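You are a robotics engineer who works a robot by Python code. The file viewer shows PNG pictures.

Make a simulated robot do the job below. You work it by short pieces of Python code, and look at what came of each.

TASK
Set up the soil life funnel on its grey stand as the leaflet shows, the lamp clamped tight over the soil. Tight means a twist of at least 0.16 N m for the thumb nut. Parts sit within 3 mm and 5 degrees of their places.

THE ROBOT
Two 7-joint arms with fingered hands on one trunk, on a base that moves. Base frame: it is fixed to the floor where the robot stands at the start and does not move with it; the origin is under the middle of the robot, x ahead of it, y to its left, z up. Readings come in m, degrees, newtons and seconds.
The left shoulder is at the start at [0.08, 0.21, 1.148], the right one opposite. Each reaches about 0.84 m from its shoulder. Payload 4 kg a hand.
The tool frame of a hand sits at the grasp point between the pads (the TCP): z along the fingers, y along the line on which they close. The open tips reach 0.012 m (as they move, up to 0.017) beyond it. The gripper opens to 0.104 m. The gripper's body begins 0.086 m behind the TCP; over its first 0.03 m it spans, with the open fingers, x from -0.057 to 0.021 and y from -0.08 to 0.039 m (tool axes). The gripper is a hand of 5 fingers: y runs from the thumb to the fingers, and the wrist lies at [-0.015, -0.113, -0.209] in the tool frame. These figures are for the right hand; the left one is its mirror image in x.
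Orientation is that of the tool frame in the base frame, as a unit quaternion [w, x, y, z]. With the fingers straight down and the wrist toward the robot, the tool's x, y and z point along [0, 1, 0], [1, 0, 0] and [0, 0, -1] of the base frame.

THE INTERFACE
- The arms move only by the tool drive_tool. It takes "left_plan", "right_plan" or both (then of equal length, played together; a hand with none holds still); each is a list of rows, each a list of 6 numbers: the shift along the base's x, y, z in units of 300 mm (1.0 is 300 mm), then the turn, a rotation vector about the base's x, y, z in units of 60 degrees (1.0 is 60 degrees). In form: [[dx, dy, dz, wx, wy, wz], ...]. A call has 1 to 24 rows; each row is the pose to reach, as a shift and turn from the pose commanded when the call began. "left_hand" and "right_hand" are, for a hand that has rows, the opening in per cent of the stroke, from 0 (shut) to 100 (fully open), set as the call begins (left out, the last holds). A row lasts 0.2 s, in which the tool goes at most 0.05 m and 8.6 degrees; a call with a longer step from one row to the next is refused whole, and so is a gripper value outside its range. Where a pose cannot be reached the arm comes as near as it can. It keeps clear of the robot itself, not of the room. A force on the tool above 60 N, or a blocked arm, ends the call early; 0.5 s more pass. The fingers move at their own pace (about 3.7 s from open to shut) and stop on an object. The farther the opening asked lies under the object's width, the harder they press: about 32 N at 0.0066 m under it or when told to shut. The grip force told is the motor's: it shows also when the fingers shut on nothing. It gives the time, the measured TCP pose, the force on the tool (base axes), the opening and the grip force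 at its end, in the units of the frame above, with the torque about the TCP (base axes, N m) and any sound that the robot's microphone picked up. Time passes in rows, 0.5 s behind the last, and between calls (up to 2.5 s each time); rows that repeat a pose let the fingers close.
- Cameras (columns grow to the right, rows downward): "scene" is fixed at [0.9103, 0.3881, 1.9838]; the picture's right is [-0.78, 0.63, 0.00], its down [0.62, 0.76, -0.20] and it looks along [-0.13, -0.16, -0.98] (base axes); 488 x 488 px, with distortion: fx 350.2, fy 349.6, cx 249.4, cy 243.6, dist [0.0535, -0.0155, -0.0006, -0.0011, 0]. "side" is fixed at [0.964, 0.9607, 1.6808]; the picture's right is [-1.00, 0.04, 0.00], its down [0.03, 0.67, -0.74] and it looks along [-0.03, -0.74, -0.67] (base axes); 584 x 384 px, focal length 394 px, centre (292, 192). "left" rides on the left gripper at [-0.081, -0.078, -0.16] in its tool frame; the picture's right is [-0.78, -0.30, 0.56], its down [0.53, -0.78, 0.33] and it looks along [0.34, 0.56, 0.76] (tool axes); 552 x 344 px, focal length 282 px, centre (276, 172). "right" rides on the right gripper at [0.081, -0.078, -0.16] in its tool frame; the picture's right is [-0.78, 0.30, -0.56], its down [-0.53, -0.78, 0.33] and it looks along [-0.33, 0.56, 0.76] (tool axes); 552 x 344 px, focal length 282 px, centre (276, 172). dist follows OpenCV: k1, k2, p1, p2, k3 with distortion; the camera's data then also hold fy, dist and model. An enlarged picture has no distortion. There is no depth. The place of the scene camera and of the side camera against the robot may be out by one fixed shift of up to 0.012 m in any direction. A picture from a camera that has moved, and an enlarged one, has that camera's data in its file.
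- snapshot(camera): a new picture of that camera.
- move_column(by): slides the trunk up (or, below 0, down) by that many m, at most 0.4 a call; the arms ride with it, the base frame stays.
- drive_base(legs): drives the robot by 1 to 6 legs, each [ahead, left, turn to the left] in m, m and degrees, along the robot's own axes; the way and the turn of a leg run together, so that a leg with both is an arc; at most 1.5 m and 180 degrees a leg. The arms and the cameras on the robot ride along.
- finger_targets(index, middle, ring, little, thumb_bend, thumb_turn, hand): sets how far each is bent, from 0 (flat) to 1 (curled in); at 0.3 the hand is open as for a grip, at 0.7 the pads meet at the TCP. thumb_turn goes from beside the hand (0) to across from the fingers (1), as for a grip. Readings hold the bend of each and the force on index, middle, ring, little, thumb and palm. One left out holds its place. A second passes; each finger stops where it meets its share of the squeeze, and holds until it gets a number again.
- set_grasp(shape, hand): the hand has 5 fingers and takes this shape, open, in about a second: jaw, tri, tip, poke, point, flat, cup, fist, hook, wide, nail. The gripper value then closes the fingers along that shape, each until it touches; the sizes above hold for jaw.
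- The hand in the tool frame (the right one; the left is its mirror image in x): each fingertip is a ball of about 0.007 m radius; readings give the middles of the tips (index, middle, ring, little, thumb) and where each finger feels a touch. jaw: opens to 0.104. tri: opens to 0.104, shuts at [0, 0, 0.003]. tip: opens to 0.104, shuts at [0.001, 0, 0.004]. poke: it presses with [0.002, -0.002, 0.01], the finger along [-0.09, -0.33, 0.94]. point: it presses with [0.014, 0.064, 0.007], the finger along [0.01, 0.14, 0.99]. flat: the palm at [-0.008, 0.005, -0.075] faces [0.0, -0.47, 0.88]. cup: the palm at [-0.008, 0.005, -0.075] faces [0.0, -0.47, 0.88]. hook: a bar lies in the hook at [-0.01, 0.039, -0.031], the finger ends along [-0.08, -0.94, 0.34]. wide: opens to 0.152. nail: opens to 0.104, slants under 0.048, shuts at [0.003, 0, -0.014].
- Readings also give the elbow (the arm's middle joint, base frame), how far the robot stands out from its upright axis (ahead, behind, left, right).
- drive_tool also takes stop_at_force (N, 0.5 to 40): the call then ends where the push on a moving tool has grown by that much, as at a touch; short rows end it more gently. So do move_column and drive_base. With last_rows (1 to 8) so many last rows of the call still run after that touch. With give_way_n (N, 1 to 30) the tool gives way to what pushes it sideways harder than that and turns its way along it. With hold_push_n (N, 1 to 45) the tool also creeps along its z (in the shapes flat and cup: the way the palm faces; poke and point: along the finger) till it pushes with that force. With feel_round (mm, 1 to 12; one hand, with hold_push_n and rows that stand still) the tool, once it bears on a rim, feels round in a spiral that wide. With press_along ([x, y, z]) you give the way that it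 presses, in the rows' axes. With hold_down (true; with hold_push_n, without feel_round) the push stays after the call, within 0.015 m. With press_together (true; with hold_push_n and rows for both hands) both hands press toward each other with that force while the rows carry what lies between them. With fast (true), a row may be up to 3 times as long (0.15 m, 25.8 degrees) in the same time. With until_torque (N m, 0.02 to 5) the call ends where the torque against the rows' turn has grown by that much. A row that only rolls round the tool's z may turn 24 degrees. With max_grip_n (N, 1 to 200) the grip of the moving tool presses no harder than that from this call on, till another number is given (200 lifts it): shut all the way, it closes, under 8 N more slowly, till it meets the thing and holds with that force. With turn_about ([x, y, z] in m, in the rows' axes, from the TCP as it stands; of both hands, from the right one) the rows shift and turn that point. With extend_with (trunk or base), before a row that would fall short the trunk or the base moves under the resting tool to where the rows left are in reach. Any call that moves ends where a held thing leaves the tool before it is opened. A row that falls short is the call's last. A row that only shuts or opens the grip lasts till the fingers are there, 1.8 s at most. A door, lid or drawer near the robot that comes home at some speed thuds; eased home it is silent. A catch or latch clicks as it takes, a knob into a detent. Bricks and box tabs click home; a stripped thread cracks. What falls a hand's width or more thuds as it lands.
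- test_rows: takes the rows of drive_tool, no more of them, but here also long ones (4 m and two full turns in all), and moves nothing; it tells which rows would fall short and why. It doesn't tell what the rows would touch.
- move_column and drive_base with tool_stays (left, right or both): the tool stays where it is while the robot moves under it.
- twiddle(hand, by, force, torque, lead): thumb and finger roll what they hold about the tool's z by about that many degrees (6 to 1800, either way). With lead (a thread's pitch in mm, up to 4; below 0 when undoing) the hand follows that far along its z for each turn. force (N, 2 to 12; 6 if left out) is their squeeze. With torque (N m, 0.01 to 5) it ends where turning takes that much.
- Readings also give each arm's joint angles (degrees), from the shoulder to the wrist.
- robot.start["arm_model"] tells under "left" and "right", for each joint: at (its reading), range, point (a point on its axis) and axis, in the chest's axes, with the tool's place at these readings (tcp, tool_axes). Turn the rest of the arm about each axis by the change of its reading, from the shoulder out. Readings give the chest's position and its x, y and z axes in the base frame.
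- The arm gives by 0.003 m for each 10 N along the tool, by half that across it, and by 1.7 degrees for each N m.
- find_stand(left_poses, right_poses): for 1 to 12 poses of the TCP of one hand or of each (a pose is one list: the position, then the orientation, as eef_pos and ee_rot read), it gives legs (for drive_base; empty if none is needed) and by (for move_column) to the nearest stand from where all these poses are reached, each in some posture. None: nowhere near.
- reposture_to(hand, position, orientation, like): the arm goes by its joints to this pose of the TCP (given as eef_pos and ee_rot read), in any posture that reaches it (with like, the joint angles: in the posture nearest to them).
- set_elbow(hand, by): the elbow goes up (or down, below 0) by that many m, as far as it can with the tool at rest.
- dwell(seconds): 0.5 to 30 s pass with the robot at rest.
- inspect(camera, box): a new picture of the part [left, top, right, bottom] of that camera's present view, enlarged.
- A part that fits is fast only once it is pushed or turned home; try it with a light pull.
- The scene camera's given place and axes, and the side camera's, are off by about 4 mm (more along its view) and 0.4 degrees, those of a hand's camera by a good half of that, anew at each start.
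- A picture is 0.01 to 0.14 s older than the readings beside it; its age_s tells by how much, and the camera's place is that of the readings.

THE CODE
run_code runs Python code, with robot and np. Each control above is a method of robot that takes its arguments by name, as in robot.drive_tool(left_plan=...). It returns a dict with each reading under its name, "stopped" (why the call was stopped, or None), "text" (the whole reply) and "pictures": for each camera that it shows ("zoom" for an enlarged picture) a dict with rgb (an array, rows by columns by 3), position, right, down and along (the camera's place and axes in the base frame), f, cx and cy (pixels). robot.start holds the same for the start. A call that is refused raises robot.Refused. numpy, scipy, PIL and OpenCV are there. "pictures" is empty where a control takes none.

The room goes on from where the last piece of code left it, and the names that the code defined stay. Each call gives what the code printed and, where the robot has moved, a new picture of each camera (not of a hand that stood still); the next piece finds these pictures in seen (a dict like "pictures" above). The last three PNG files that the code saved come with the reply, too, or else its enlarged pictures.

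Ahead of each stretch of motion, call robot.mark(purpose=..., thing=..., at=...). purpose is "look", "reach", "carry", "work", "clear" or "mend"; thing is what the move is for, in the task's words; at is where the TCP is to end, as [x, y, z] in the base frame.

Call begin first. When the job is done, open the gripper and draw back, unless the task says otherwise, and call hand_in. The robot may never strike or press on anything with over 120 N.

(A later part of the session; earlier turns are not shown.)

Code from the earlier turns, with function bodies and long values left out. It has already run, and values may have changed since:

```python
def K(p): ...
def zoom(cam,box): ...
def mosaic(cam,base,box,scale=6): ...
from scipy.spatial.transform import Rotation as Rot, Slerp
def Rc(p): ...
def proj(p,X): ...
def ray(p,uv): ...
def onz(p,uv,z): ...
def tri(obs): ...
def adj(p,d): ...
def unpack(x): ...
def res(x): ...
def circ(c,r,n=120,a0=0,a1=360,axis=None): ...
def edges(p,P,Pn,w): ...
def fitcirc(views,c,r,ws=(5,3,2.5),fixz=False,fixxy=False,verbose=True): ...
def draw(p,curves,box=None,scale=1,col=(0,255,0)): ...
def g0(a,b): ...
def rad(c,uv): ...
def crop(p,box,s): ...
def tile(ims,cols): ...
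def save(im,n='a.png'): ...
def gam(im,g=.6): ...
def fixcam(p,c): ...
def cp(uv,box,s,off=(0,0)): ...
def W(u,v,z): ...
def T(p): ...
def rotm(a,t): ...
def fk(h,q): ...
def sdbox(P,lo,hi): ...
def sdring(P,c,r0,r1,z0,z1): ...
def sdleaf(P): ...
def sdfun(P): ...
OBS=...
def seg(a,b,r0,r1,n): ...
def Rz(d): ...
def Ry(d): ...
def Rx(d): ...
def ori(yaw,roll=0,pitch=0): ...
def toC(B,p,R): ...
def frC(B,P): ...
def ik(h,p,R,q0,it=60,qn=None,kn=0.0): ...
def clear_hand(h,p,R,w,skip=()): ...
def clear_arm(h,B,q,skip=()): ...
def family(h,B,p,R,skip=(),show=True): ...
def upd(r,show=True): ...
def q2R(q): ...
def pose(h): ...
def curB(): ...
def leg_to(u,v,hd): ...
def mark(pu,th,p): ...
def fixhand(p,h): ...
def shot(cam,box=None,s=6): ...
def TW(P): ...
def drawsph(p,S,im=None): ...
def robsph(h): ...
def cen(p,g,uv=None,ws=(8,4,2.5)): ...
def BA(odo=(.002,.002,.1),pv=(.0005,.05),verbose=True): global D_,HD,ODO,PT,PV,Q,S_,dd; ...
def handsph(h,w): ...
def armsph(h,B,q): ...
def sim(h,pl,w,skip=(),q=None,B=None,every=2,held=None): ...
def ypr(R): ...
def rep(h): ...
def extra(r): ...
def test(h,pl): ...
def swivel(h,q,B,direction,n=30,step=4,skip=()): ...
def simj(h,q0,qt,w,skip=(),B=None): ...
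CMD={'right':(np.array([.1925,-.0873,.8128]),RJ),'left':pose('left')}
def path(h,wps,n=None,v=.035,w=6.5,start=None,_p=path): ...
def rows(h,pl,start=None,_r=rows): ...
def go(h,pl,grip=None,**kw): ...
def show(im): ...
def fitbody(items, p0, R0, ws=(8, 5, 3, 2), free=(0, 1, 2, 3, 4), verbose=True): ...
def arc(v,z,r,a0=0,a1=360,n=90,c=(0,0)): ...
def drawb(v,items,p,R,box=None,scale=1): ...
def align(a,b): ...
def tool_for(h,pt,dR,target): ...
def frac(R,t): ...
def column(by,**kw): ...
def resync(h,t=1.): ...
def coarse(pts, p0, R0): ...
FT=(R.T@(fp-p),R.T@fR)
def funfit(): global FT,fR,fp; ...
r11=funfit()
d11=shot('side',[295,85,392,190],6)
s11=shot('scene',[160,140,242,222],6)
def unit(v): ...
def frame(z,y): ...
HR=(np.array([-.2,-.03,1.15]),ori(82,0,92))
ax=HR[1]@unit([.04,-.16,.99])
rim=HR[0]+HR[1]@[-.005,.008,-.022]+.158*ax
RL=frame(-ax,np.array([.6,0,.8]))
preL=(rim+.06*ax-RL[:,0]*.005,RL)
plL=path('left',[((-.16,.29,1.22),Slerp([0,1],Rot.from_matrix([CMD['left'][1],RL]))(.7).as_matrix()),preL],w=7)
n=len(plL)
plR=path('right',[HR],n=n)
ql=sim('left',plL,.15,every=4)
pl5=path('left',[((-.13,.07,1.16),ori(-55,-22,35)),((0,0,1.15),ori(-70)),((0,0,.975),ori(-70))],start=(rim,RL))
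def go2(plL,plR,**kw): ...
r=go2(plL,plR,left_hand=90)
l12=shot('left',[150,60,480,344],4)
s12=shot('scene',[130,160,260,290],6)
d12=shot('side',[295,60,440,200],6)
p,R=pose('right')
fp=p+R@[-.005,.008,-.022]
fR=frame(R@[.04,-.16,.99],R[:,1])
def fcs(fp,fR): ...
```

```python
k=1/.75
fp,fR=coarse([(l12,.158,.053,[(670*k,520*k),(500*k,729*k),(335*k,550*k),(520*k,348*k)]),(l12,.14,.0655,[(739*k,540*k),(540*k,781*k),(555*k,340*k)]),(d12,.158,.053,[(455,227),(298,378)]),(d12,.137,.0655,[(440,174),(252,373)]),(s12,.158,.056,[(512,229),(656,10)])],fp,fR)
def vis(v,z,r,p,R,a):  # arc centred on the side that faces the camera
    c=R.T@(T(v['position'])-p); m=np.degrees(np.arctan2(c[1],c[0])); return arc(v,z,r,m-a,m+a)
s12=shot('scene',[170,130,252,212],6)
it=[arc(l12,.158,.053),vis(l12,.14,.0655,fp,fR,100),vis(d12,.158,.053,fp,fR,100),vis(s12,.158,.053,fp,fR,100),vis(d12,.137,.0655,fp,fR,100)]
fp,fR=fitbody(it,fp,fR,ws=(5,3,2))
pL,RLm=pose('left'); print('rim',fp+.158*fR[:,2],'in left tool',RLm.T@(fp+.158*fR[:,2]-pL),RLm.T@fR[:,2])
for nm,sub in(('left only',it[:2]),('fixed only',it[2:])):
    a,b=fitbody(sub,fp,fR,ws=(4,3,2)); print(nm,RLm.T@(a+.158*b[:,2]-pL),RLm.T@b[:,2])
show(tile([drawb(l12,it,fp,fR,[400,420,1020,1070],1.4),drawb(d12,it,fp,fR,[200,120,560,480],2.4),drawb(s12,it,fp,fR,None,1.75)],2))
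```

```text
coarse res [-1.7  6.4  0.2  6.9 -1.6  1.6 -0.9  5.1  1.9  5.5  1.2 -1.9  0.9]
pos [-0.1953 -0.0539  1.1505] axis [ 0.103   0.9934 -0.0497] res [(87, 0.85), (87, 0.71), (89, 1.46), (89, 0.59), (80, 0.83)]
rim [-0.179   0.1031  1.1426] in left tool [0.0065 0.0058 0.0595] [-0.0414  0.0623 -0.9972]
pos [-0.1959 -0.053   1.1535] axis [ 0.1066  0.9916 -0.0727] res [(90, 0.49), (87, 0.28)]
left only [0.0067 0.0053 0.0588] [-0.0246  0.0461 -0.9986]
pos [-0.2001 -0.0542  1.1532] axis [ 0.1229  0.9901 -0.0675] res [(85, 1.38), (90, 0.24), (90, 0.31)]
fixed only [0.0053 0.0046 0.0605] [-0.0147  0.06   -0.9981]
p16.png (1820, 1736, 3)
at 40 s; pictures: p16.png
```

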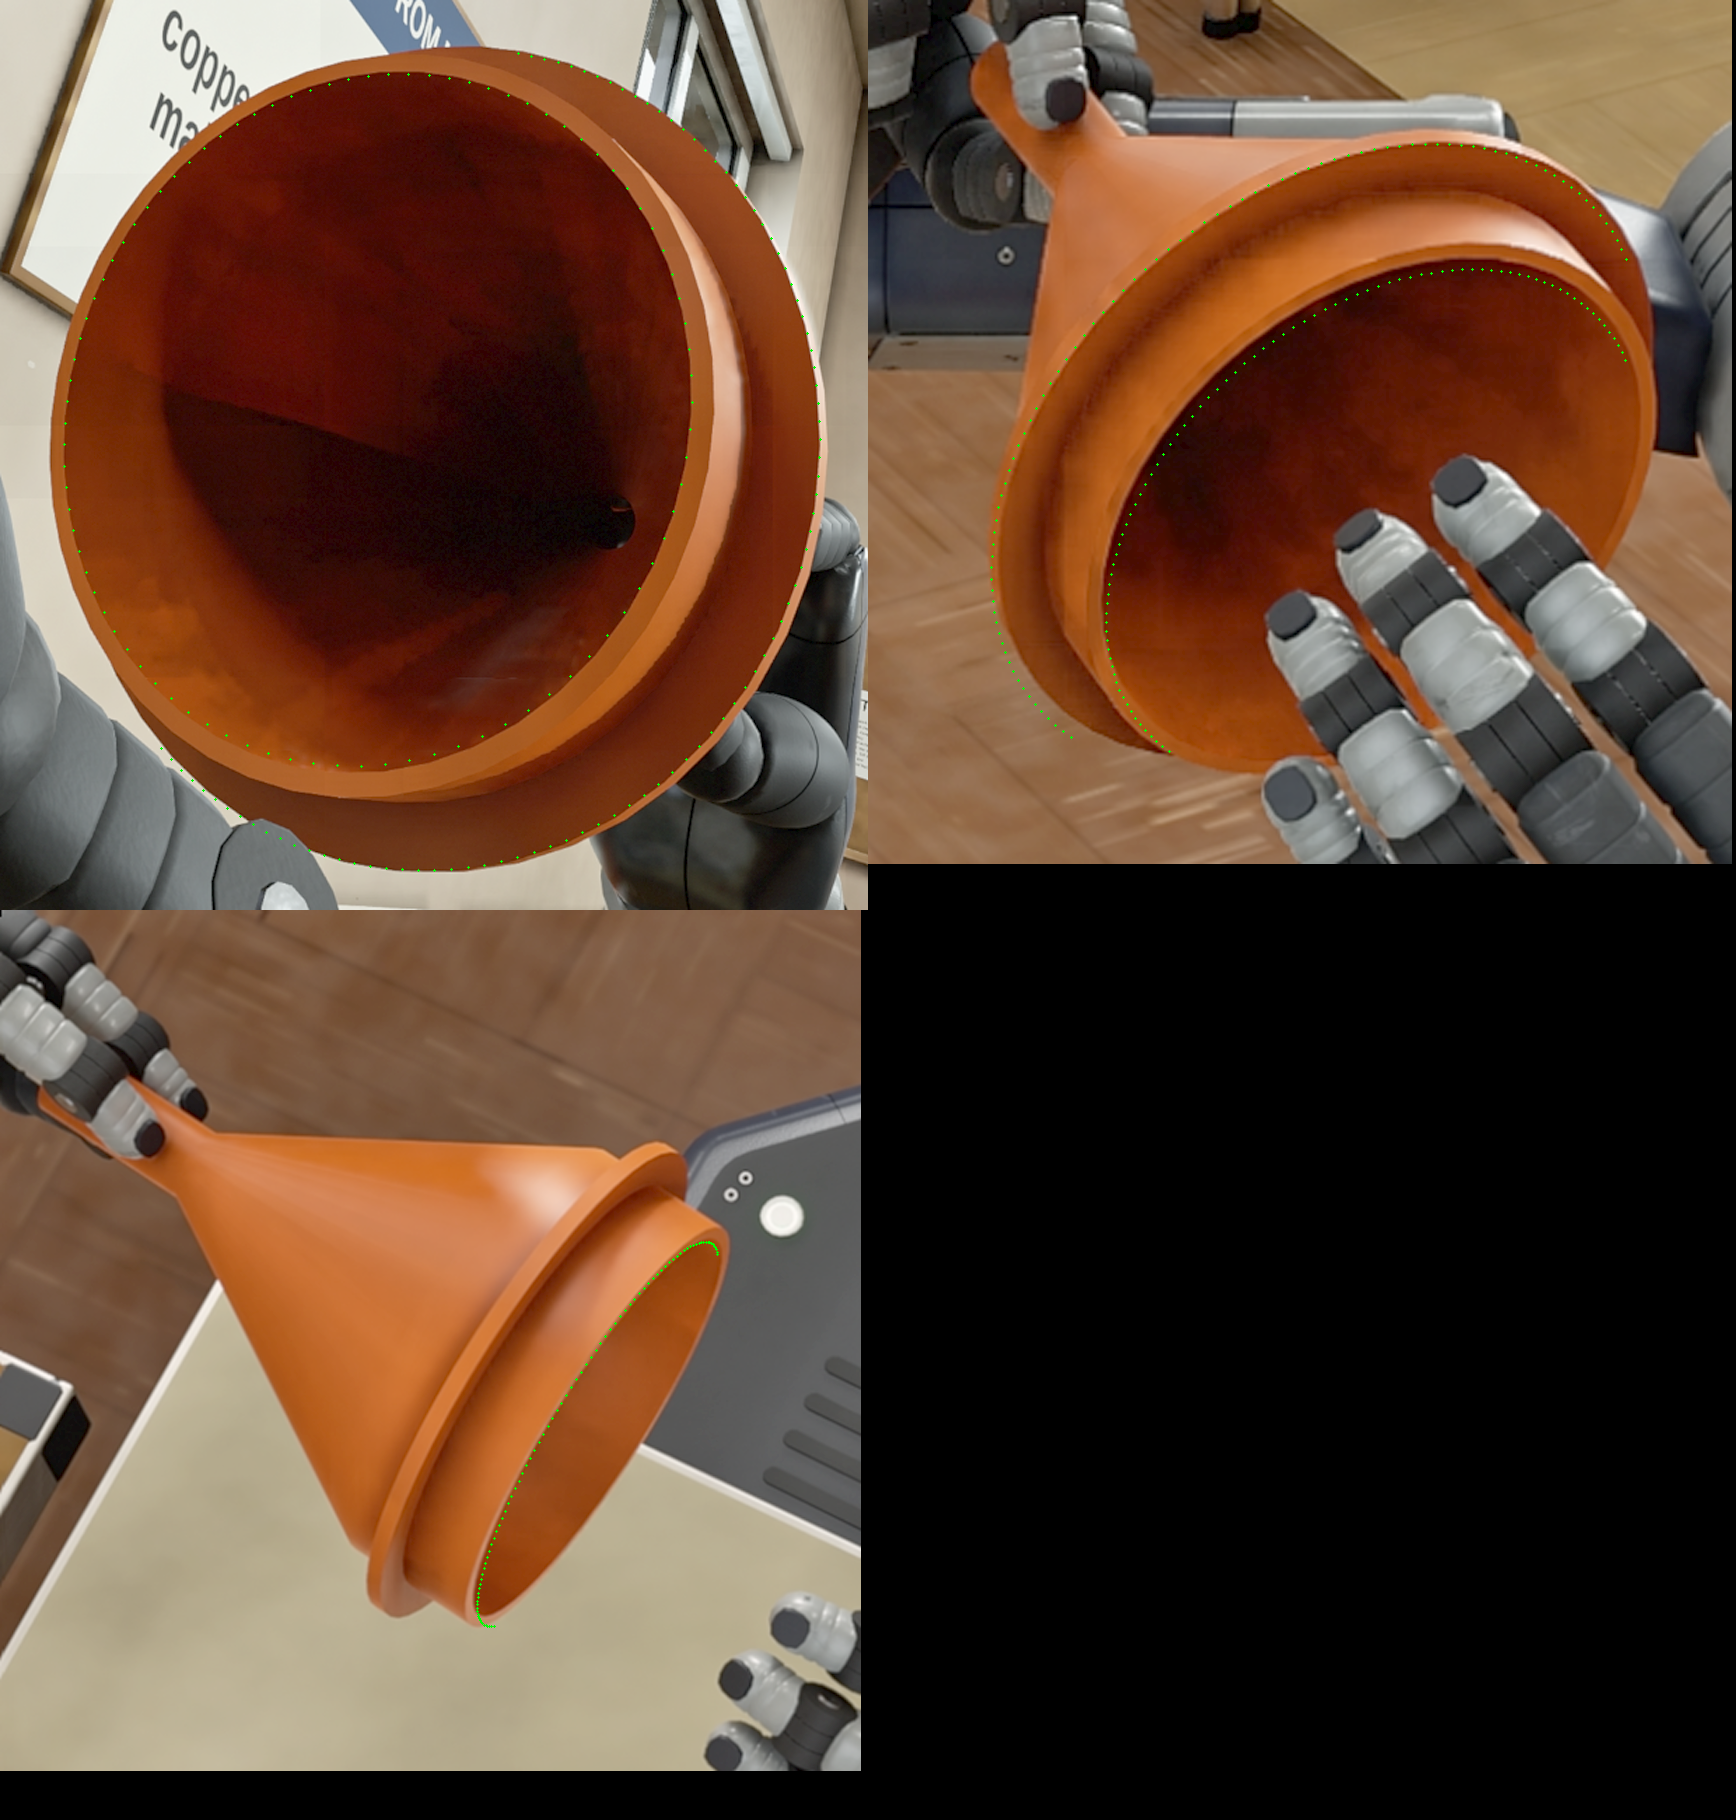

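```python
rim=pL+RLm@[.0063,.005,.0594]; ax=unit(RLm@[-.022,.05,-.998])
RLg=frame(-ax,RLm[:,1]); pLg=rim-RLg@[.0055,0,-.006]
CMD['left']=(CMD['left'][0]*.5+pL*.5,CMD['left'][1])
mark('reach','funnel',pLg)
r=go('left',path('left',[(pLg+.02*ax,RLg),(pLg,RLg)],v=.016))
l13=shot('left',[150,60,480,344],4)
it=[arc(l13,.158,.053),vis(l13,.14,.0655,fp,fR,100)]
a,b=fitbody(it,rim-.158*ax,frame(ax,fR[:,1]),ws=(10,6,3,2)); pL,RLm=pose('left'); rt=RLm.T@(a+.158*b[:,2]-pL); print(rt,RLm.T@b[:,2])
show(drawb(l13,it,a,b))
```

```text
t 42.7 stopped None | left [-0.1869  0.0968  1.1468] yaw/roll/pitch [ -0.81 -96.92  53.08] F [-0.3 -0.3 -0.2] M [-0.03 -0.01  0.  ] w 0.1369 grip 0.0 [0.1, 0.1, 0.0, 0.0, 0.1, 0.0]
   q [64.9, -16.1, -49.8, 100.5, 110.4, -86.5, -47.4] elbow [-0.51   0.224  1.014] chest z 1.2982 tips [[-0.0065, 0.0754, -0.0079], [0.0116, 0.0758, -0.0055], [0.0283, 0.0764, -0.0096], [0.0441, 0.0711, -0.0312], [0.0007, -0.0755, -0.008]]
   > right_touch: [[0.0013, 0.0048, -0.0137], [-0.0084, 0.0095, 0.0035], -, -, [-0.0025, -0.005, 0.0035]]
   > left joints allow a turn about the tool's z of: [140.0, -230.0]
   meas-cmd [-0.0024 -0.0011  0.001 ]
pos [-0.1967 -0.0512  1.152 ] axis [ 0.1033  0.9933 -0.0516] res [(64, 0.49), (75, 0.7)]
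[ 0.0057  0.0015 -0.0098] [-0.0183  0.0123 -0.9998]
p17.png (1136, 1320, 3)
at 43 s; pictures: scene, left, side, p17.png
```

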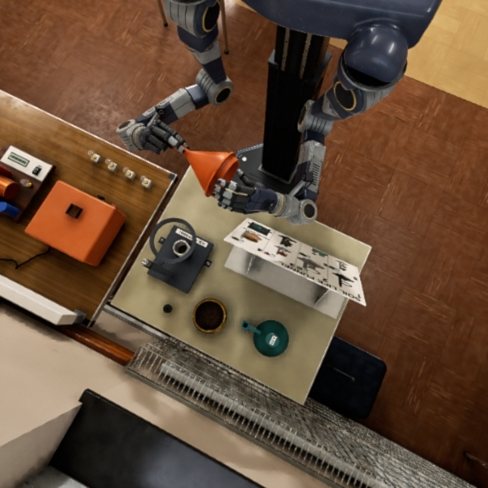

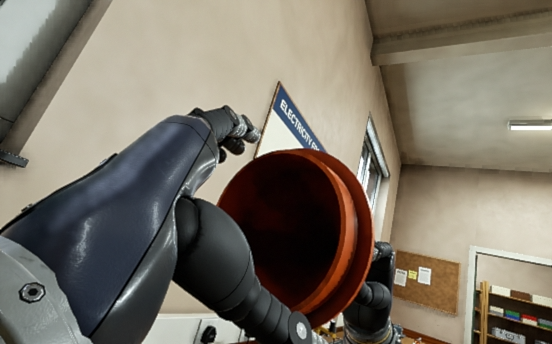

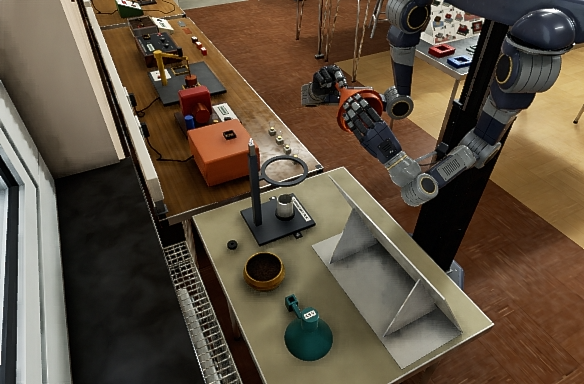

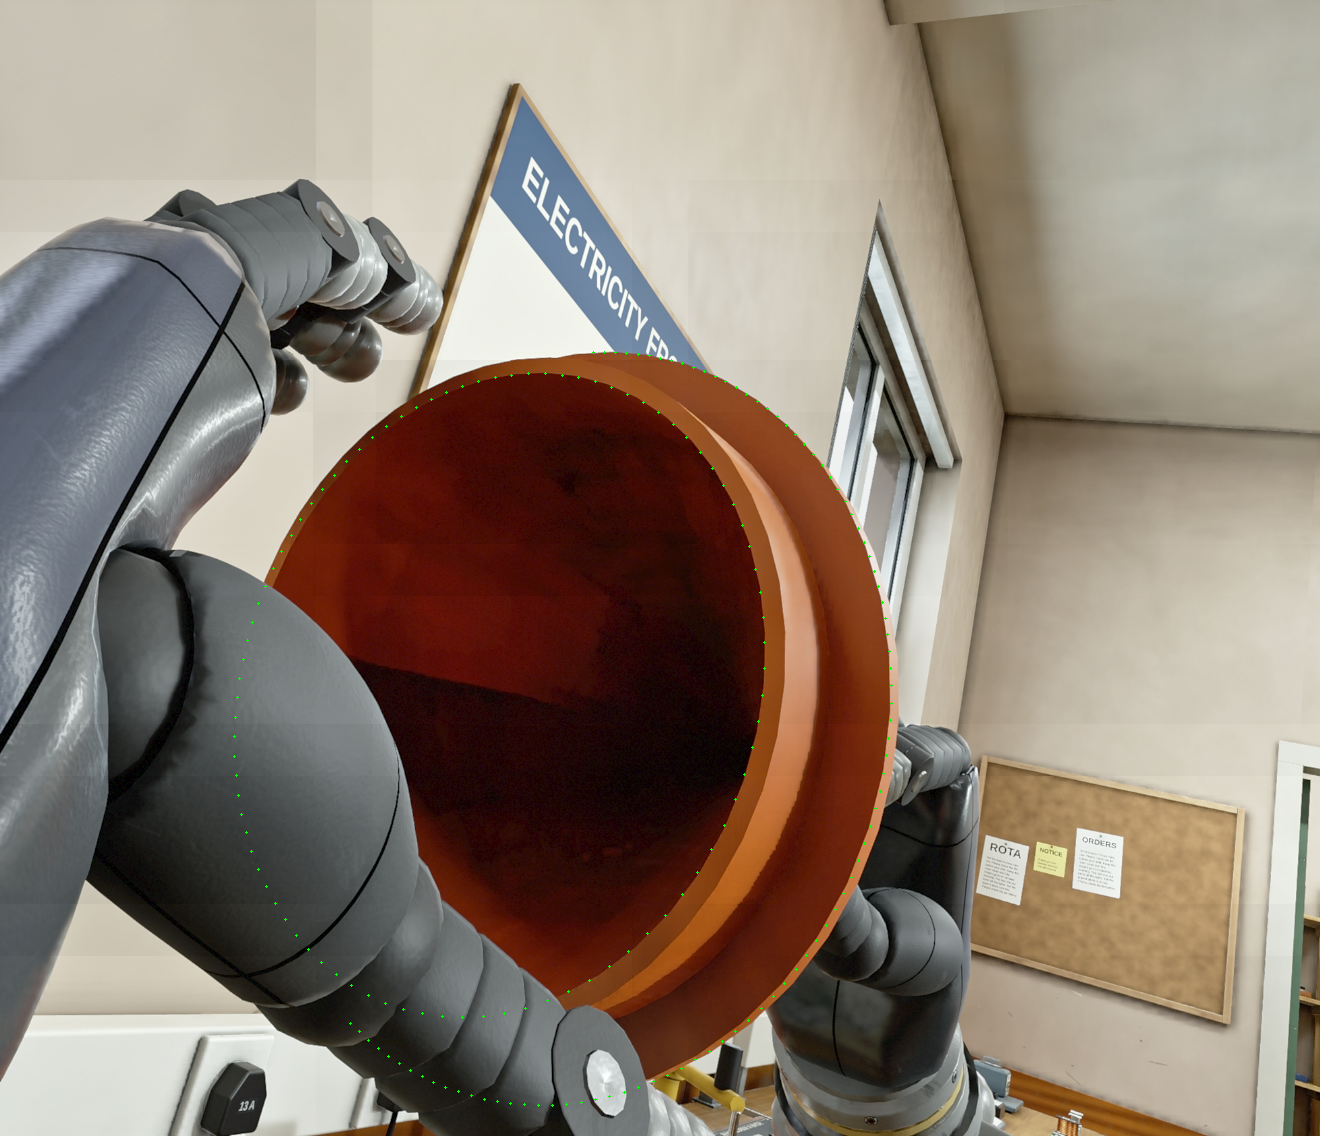

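```python
pLg2=CMD['left'][0]+RLg@[0,.001,-.002]
r=go('left',[(pLg2,RLg)]*6,grip=0,max_grip_n=15); rep('right')
l14=shot('left',[150,60,480,344],4); s14=shot('scene',[180,135,270,225],6)
it=[arc(l14,.158,.053),vis(l14,.14,.0655,fp,fR,100)]
a,b=fitbody(it,a,b,ws=(12,6,3,2)); pL,RLm=pose('left'); rt=RLm.T@(a+.158*b[:,2]-pL); print(rt,RLm.T@b[:,2])
show(tile([drawb(l14,it,a,b,scale=.75),gam(crop(s14,None,1.6))],2))
```

```text
t 44.4 stopped None | left [-0.1868  0.1004  1.1482] yaw/roll/pitch [ -0.73 -96.84  53.09] F [-0.7  2.1  0.2] M [ 0.1  -0.02 -0.11] w 0.1068 grip 15.0 [5.5, 3.0, 0.6, 0.0, 10.4, 0.0]
   q [65.1, -15.5, -49.9, 100.4, 110.8, -86.4, -47.1] elbow [-0.509  0.228  1.013] chest z 1.2982 tips [[-0.0063, 0.0593, 0.0014], [0.0108, 0.0577, 0.0038], [0.0271, 0.0544, 0.0001], [0.0431, 0.0509, -0.0157], [0.0001, -0.062, 0.0002]]
   > left_mean force: [-0.38, 0.53, 0.14]
   > left_touch: [[-0.0046, 0.052, -0.0013], [0.0103, 0.0535, 0.0039], [0.0254, 0.0493, 0.0], -, [0.0, -0.0576, -0.0005]]
   > right_mean force: [0.49, -0.58, -0.4]
   > right_touch: [[0.002, 0.0042, -0.0126], [-0.0076, 0.0096, 0.0031], -, -, [-0.0021, -0.0048, 0.0034]]
   > left joints allow a turn about the tool's z of: [140.0, -230.0]
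   meas-cmd [-0.003   0.0005  0.0017]
t 44.4 stopped None | right [-0.201  -0.0321  1.1501] yaw/roll/pitch [-95.22 177.2   87.85] F [ 1.  -2.1  0.5] M [-0.06  0.03  0.01] w 0.0028 grip 26.7 [0.6, 23.8, 0.0, 0.1, 26.4, 0.0]
   q [7.1, -0.8, 16.9, 92.7, 131.1, -102.1, -77.3] elbow [-0.487 -0.107  0.999] chest z 1.2982 tips [[0.0067, -0.0084, -0.001], [-0.0088, 0.0144, 0.0037], [-0.0247, -0.004, -0.0663], [-0.0372, -0.0054, -0.0703], [-0.001, -0.0093, 0.0021]]
pos [-0.1957 -0.052   1.1494] axis [ 0.099   0.9947 -0.0274] res [(52, 0.59), (40, 0.66)]
[ 0.0066  0.0015 -0.0057] [-0.0337  0.03   -0.999 ]
p18.png (864, 1980, 3)
at 44 s; pictures: scene, left, side, p18.png
```

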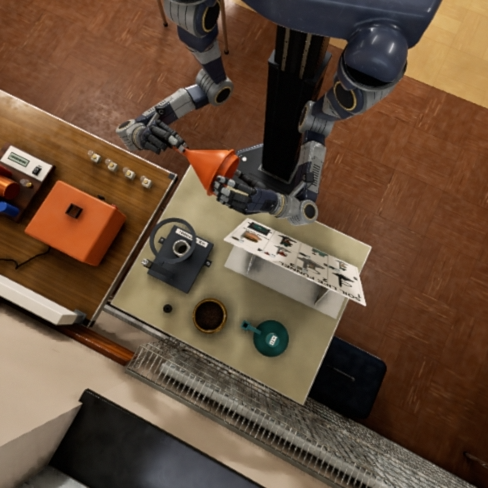

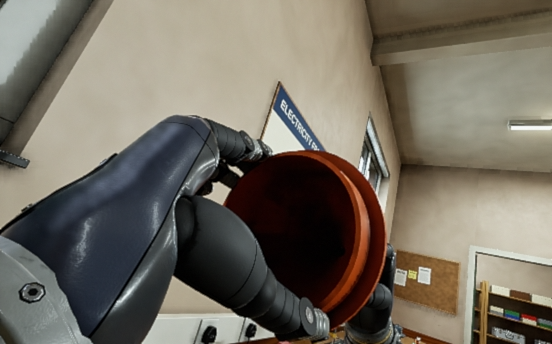

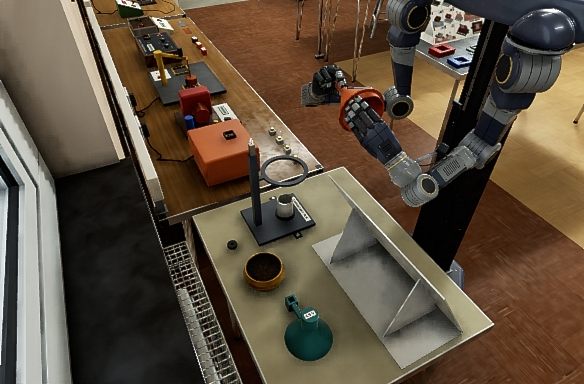

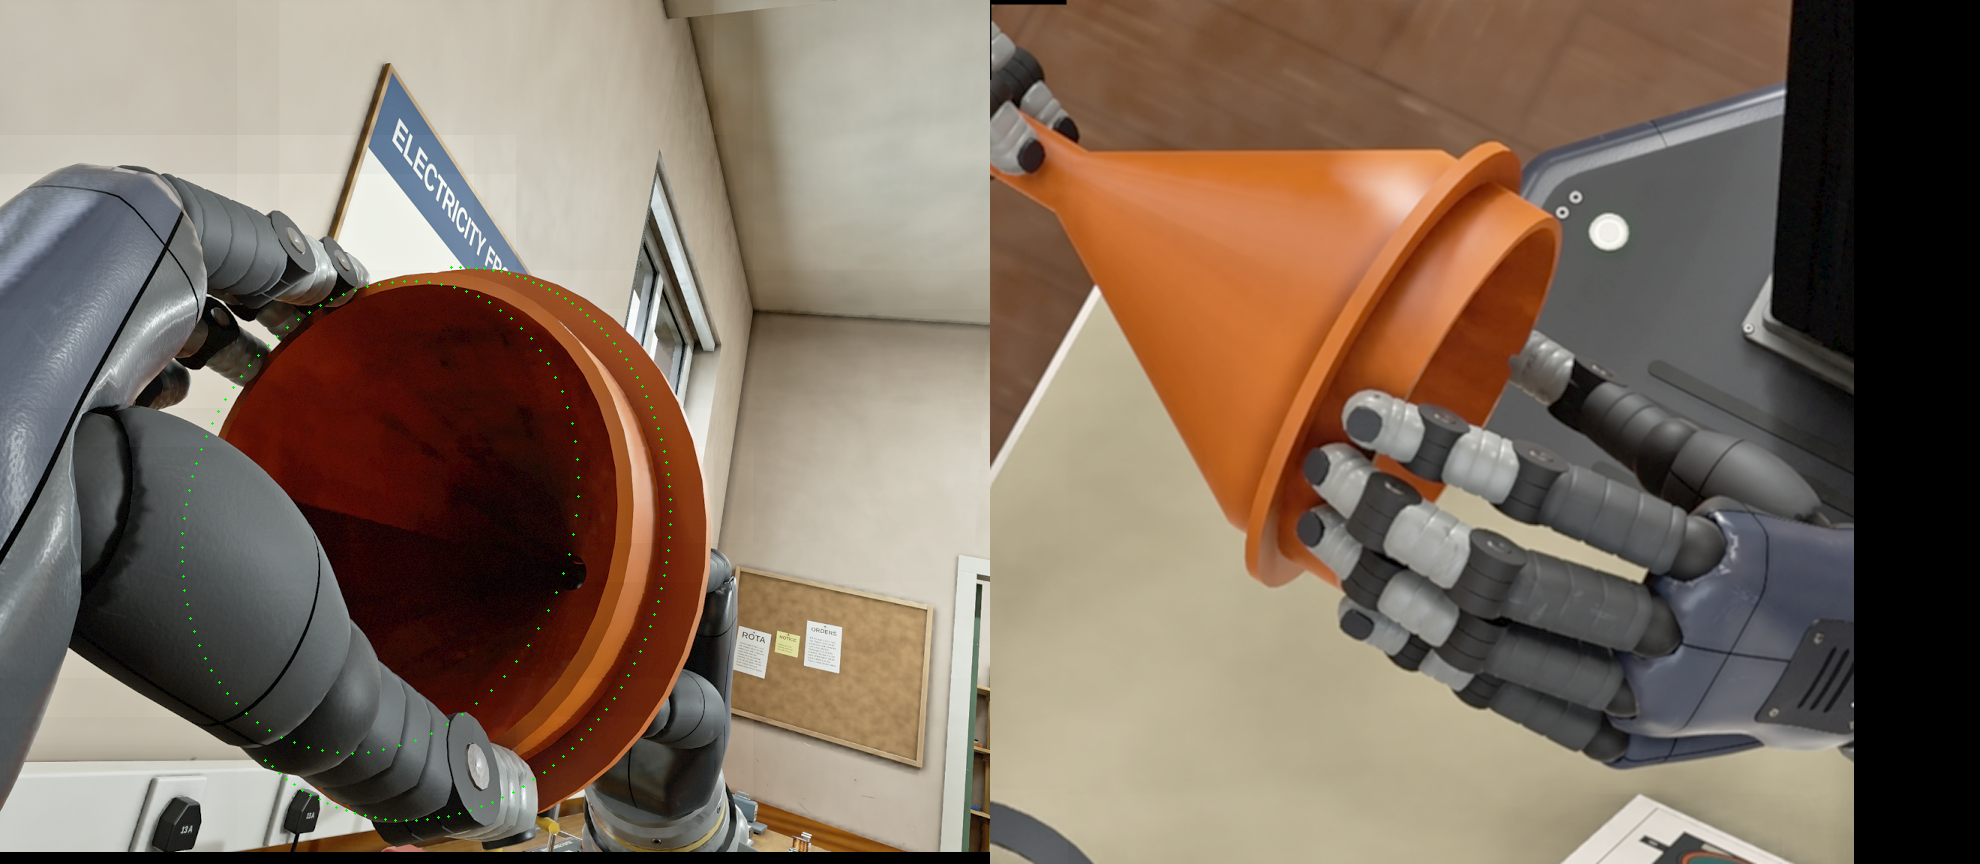

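```python
a,b=coarse([(l14,.158,.053,[(617*k,500*k),(430*k,285*k),(560*k,345*k),(270*k,360*k),(560*k,680*k),(235*k,420*k)]),(l14,.14,.0655,[(706*k,520*k),(620*k,335*k),(520*k,275*k),(640*k,735*k)])],a,b)
a,b=fitbody(it,a,b,ws=(4,3,2)); print(RLm.T@(a+.158*b[:,2]-pL),RLm.T@b[:,2])
r=upd(robot.dwell(seconds=.5),False); rep('left'); rep('right'); extra(r)
l15=shot('left',[150,60,480,344],4)
it=[arc(l15,.158,.053),vis(l15,.14,.0655,fp,fR,100)]
a,b=fitbody(it,a,b,ws=(12,6,3,2)); pL,RLm=pose('left'); rt=RLm.T@(a+.158*b[:,2]-pL); print(rt,RLm.T@b[:,2])
show(drawb(l15,it,a,b,scale=.75))
```

```text
coarse res [-0.4  3.4  2.   3.3 -0.3 -4.6  0.3 -6.4  1.1  1.7]
pos [-0.1976 -0.0518  1.1511] axis [ 0.0643  0.9968 -0.0468] res [(63, 0.42), (81, 0.68)]
[ 0.0015 -0.004  -0.0055] [-0.0499 -0.0065 -0.9987]
t 44.9 stopped None | left [-0.1867  0.1009  1.1482] yaw/roll/pitch [ -0.73 -96.84  53.09] F [0.3 2.4 0.5] M [-0.05  0.    0.  ] w 0.105 grip 14.7 [11.4, 4.6, 1.2, 0.0, 16.8, 0.0]
   q [65.1, -15.4, -49.9, 100.4, 110.8, -86.4, -47.0] elbow [-0.509  0.228  1.013] chest z 1.2982 tips [[-0.0062, 0.059, 0.0031], [0.0117, 0.057, 0.0037], [0.0279, 0.0524, 0.0006], [0.0431, 0.0509, -0.0157], [-0.0007, -0.0625, -0.0005]]
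t 44.9 stopped None | right [-0.2002 -0.033   1.1484] yaw/roll/pitch [-95.61 177.6   87.77] F [-0.6 -1.9 -1.4] M [-0.09 -0.01  0.04] w 0.0028 grip 25.9 [0.2, 22.1, 0.1, 0.0, 24.2, 0.0]
   q [7.1, -0.7, 16.8, 92.4, 131.1, -102.2, -77.4] elbow [-0.487 -0.107  0.999] chest z 1.2982 tips [[0.0067, -0.0084, -0.001], [-0.0088, 0.0144, 0.0037], [-0.0247, -0.004, -0.0663], [-0.0372, -0.0054, -0.0703], [0.0006, -0.0089, 0.0017]]
   > left_mean force: [-0.84, 2.06, -0.1]
   > left_touch: [[-0.0048, 0.0536, 0.0002], [0.0108, 0.0523, 0.0037], [0.0251, 0.0482, 0.0007], -, [-0.0001, -0.0573, 0.0002]]
   > right_mean force: [1.09, -2.03, -0.43]
   > right_touch: [-, [-0.0065, 0.0095, 0.0034], -, -, [-0.0022, -0.0046, 0.0035]]
pos [-0.1941 -0.0513  1.1507] axis [ 0.0424  0.9981 -0.0436] res [(63, 0.4), (81, 0.36)]
[ 0.0013 -0.004  -0.0057] [-0.0693 -0.017  -0.9975]
p19.png (852, 990, 3)
at 45 s; pictures: scene, side, p19.png
```

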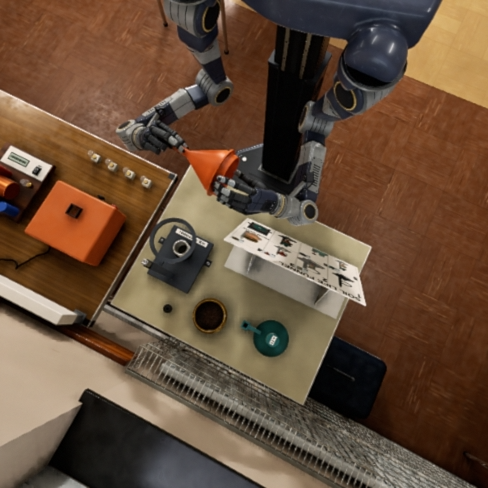

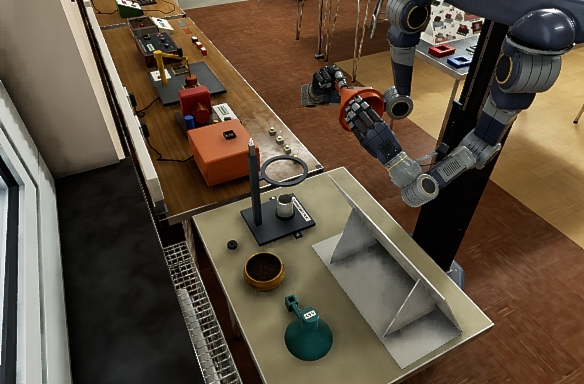

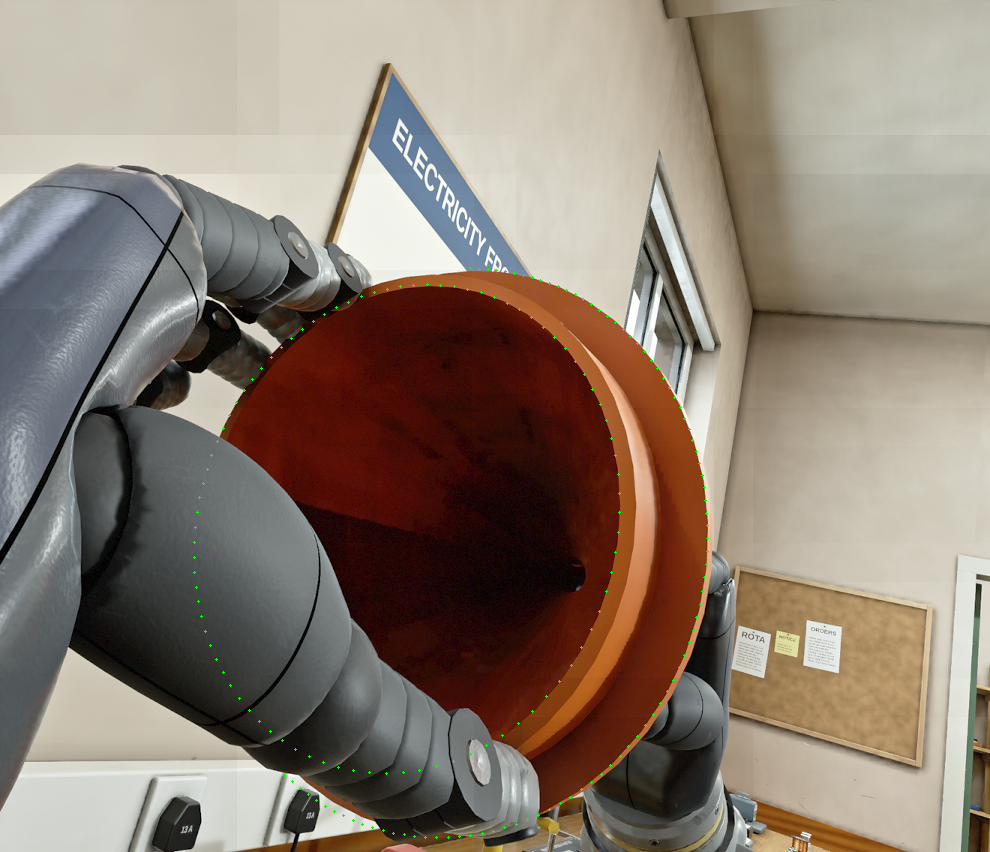

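```python
OBS['fun2']=lambda P:sdring(P,(0,0),0,.058,.93,.982)
for B in [(-.39,.22,0,1.36),(-.34,.22,0,1.42)]:
  print('=====',B)
  for n,h,p,R,w,sk in [('sieve L-50','left',(.154,.183,.797),ori(-50),.13,('sieve',)),('sieve L-80','left',(.154,.183,.797),ori(-80),.13,('sieve',)),('sieve R30','right',(.154,.183,.797),ori(25),.13,('sieve',)),
   ('lamp R20','right',(.13,.398,.85),ori(20),.07,('lamp',)),('lampplace R110','right',(0,0,1.135),ori(110),.07,()),
   ('lamp L-80','left',(.13,.398,.85),ori(-80),.07,('lamp',)),('lampplace L10','left',(0,0,1.135),ori(10),.07,()),
   ('nut L-70','left',(.1965,.044,.773),ori(-70),.045,()),('nut R70','right',(.1965,.044,.773),ori(80),.045,()),('nutplace L','left',(.095,0,1.11),ori(-50),.045,()),('nutplace R','right',(.095,0,1.11),ori(40),.045,())]:
    print(n,clear_hand(h,np.array(p),R,w,sk)); o=family(h,B,p,R,sk,show=False)
    for x in o[1::2]: print('   ',x[0],x[1],float(x[2][0]),x[2][1],x[3])
```

```text
===== (-0.39, 0.22, 0, 1.36)
sieve L-50 (np.float64(0.027), 'table')
    [-15.  33. -15.  36.  35. -37. -43.] 34 -0.001 leaf [-0.17  0.4   1.1 ]
    [  2.  43. -74.  35.  66. -26. -25.] 33 0.027 leaf [-0.11  0.46  1.14]
    [  3.  47. -86.  35.  75. -22. -22.] 33 0.038 leaf [-0.1   0.46  1.16]
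sieve L-80 (np.float64(0.027), 'table')
    [-15.  51. -16.   6.  61. -48. -92.] 4 0.059 leaf [-0.1   0.38  1.16]
    [-13.  52. -59.   6. 102. -46. -92.] 4 0.064 leaf [-0.08  0.4   1.17]
    [-13.  53. -79.   6. 123. -45. -93.] 4 0.067 leaf [-0.08  0.4   1.18]
sieve R30 (np.float64(0.027), 'table')
    [ -3.  23. -24.  51.  12. -36.  -5.] 49 0.019 fun2 [-0.21  0.01  1.08]
    [ 17.  33. -71.  51.  22. -32.  20.] 49 0.017 fun2 [-0.17 -0.05  1.11]
    [ 18.  36. -77.  51.  23. -31.  24.] 49 0.018 fun2 [-0.16 -0.06  1.11]
lamp R20 (np.float64(0.053), 'leaf')
    [-46.  42.   3.  32. -24. -41.  36.] 30 0.021 leaf [-0.18  0.14  1.12]
    [-29.  47. -54.  32.   8. -43.  55.] 30 0.036 leaf [-0.12  0.1   1.15]
    [-28.  49. -61.  32.  12. -43.  57.] 30 0.036 leaf [-0.11  0.1   1.15]
lampplace R110 (np.float64(0.081), 'stud')
    [  55.   57.  -57.   93.   95. -114.  -72.] 1 0.22 stud [-0.18 -0.2   1.19]
    [  58.   63.  -66.   93.  101. -107.  -73.] 8 0.223 stud [-0.19 -0.22  1.22]
    [ 64.  85. -89.  93. 122. -86. -81.] 29 0.224 stud [-0.2  -0.27  1.33]
lamp L-80 (np.float64(0.064), 'leaf')
    [ 22.  34. -24.  45.  52. -77. -93.] 38 0.027 leaf [-0.17  0.5   1.1 ]
    [ 37.  45. -72.  45.  85. -63. -87.] 43 0.049 leaf [-0.16  0.57  1.15]
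    [ 38.  54. -95.  45. 108. -54. -88.] 43 0.072 leaf [-0.13  0.6   1.19]
lampplace L10 (np.float64(0.052), 'stud')
    [ -70.   55.    8.   67.  -44. -104.   57.] 11 0.158 leaf [-0.24  0.21  1.17]
    [ -36.   70.  -62.   67.   21. -111.   91.] 4 0.157 leaf [-0.08  0.28  1.25]
    [ -32.   86.  -88.   67.   50. -102.  105.] 13 0.241 leaf [-0.05  0.29  1.34]
nut L-70 (np.float64(0.003), 'table')
nut R70 (np.float64(-0.01), 'post')
nutplace L (np.float64(0.016), 'stud')
    [-24.  58. -39.  66.  28. -76.  12.] 39 0.103 leaf [-0.08  0.34  1.19]
    [-12.  74. -74.  66.  53. -64.  27.] 50 0.178 leaf [-0.03  0.39  1.27]
    [-12.  75. -75.  66.  54. -63.  28.] 49 0.183 leaf [-0.03  0.39  1.28]
nutplace R (np.float64(0.016), 'stud')
    [  35.   34.  -25.  102.   43. -102.  -30.] 13 0.131 fun2 [-0.19 -0.09  1.1 ]
    [ 64.  59. -72. 102.  69. -76. -12.] 39 0.209 stud [-0.22 -0.23  1.2 ]
    [ 67.  71. -83. 102.  78. -64.  -8.] 40 0.209 stud [-0.22 -0.26  1.26]
===== (-0.34, 0.22, 0, 1.42)
sieve L-50 (np.float64(0.027), 'table')
    [-13.  28. -27.  32.  44. -26. -44.] 30 0.029 leaf [-0.14  0.41  1.15]
    [ -0.  36. -74.  32.  67. -18. -29.] 30 0.049 leaf [-0.09  0.45  1.18]
    [  0.  42. -97.  32.  83. -12. -22.] 30 0.063 leaf [-0.06  0.45  1.2 ]
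sieve L-80 (np.float64(0.027), 'table')
    [ -18.   45.  -15.    2.   68.  -41. -102.] 0 0.087 leaf [-0.07  0.38  1.2 ]
    [ -17.   46.  -58.    2.  111.  -41. -102.] 0 0.089 leaf [-0.06  0.39  1.2 ]
    [ -17.   46.  -74.    2.  126.  -40. -102.] 0 0.089 leaf [-0.05  0.39  1.21]
sieve R30 (np.float64(0.027), 'table')
    [-13.  16. -10.  47.   9. -26.  -8.] 45 0.025 leaf [-0.2   0.02  1.13]
    [ 15.  23. -64.  47.  11. -24.  19.] 45 0.026 fun2 [-0.16 -0.04  1.14]
    [ 19.  28. -78.  47.  11. -23.  32.] 45 0.027 fun2 [-0.14 -0.05  1.15]
lamp R20 (np.float64(0.053), 'leaf')
    [-44.  37. -18.  28. -21. -37.  54.] 26 0.036 leaf [-0.14  0.12  1.17]
    [-33.  43. -61.  28.   3. -38.  68.] 26 0.035 leaf [-0.09  0.1   1.19]
    [-34.  42. -58.  28.   1. -38.  67.] 26 0.035 leaf [-0.09  0.1   1.19]
lampplace R110 (np.float64(0.081), 'stud')
    [  66.   44.  -65.  103.   85. -114.  -77.] 1 0.222 stud [-0.2  -0.18  1.2 ]
    [  70.   52.  -75.  103.   93. -105.  -77.] 10 0.223 stud [-0.2  -0.22  1.23]
    [  72.   82. -100.  103.  117.  -76.  -85.] 35 0.224 stud [-0.19 -0.28  1.38]
lamp L-80 (np.float64(0.064), 'leaf')
    [  23.   25.  -22.   46.   49.  -72. -100.] 43 0.05 leaf [-0.16  0.48  1.14]
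    [ 43.  37. -76.  46.  83. -58. -93.] 44 0.069 leaf [-0.15  0.56  1.18]
    [  43.   47. -100.   46.  107.  -48.  -94.] 44 0.091 leaf [-0.11  0.6   1.22]
lampplace L10 (np.float64(0.052), 'stud')
    [ -73.   45.    4.   71.  -41. -104.   66.] 11 0.157 leaf [-0.21  0.24  1.2 ]
    [ -42.   58.  -56.   71.    9. -112.   94.] 3 0.16 leaf [-0.07  0.28  1.25]
    [ -36.   73.  -82.   71.   36. -106.  109.] 9 0.234 leaf [-0.02  0.28  1.33]
nut L-70 (np.float64(0.003), 'table')
nut R70 (np.float64(-0.01), 'post')
nutplace L (np.float64(0.016), 'stud')
    [-26.  46. -39.  73.  19. -74.  15.] 41 0.116 leaf [-0.07  0.35  1.2 ]
    [-12.  63. -74.  73.  40. -64.  34.] 51 0.188 leaf [-0.    0.39  1.28]
    [-11.  74. -90.  73.  50. -56.  43.] 50 0.206 stud [0.02 0.4  1.34]
nutplace R (np.float64(0.016), 'stud')
    [ 38.  17. -22. 110.  37. -99. -40.] 16 0.156 fun2 [-0.21 -0.04  1.13]
    [ 77.  45. -82. 110.  60. -74. -18.] 30 0.209 stud [-0.24 -0.2   1.21]
    [  74.   81. -107.  110.   78.  -40.   -3.] 33 0.208 stud [-0.2  -0.28  1.38]
at 45 s; pictures: none, as the robot has not moved
```

```python
pR,RR_=CMD['right']; back=(pR-RR_[:,2]*.10+[-.01,0,-.01],ori(75,0,75))
mark('clear','funnel',back[0])
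r=go('right',[CMD['right']]*2+path('right',[(pR-RR_[:,2]*.045,RR_),back],v=.03),grip=45); rep('left')
l16=shot('left',[150,60,480,344],4)
it=[arc(l16,.158,.053),vis(l16,.14,.0655,fp,fR,100)]
a,b=fitbody(it,a,b,ws=(20,12,6,3,2)); pL,RLm=pose('left'); rt=RLm.T@(a+.158*b[:,2]-pL); print(rt,RLm.T@b[:,2])
show(drawb(l16,it,a,b,scale=.75))
```

```text
t 48.4 stopped None | right [-0.2242 -0.1306  1.1366] yaw/roll/pitch [75.1  -0.22 75.32] F [ 0.9 -0.1 -0.4] M [ 0.02 -0.01  0.  ] w 0.0473 grip 0.1 [0.0, 0.1, 0.0, 0.0, 0.1, 0.0]
   q [66.6, 7.6, -18.8, 94.9, 124.3, -115.1, -64.0] elbow [-0.465 -0.139  0.996] chest z 1.2974 tips [[0.0085, 0.0309, 0.0046], [-0.0084, 0.0304, 0.0039], [-0.0257, -0.0071, -0.0551], [-0.0361, -0.0079, -0.0622], [0.0002, -0.0321, 0.0023]]
   > left_touch: [[-0.0048, 0.0533, 0.0007], [0.01, 0.0531, 0.0042], [0.0245, 0.0492, 0.0006], -, [0.0, -0.0556, 0.0022]]
   > right joints allow a turn about the tool's z of: [110.0, -100.0]
   meas-cmd [-0.0003 -0.0016  0.0001]
t 48.4 stopped None | left [-0.186   0.0994  1.1469] yaw/roll/pitch [ -0.73 -96.84  53.09] F [0.8 1.2 0. ] M [ 0.08 -0.    0.01] w 0.0967 grip 15.6 [12.8, 5.5, 2.7, 0.1, 21.6, 0.0]
   q [65.1, -15.6, -50.0, 100.5, 110.7, -86.3, -47.0] elbow [-0.508  0.226  1.013] chest z 1.2974 tips [[-0.006, 0.0588, 0.002], [0.0103, 0.0586, 0.0037], [0.0267, 0.054, 0.0011], [0.0431, 0.0509, -0.0157], [-0.0006, -0.0616, 0.0012]]
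pos [-0.1862 -0.0511  1.1449] axis [-0.0064  1.     -0.0028] res [(68, 0.32), (83, 0.74)]
[-0.0005 -0.0027 -0.0075] [-0.1325 -0.0137 -0.9911]
p20.png (852, 990, 3)
at 48 s; pictures: scene, right, left, side, p20.png
```

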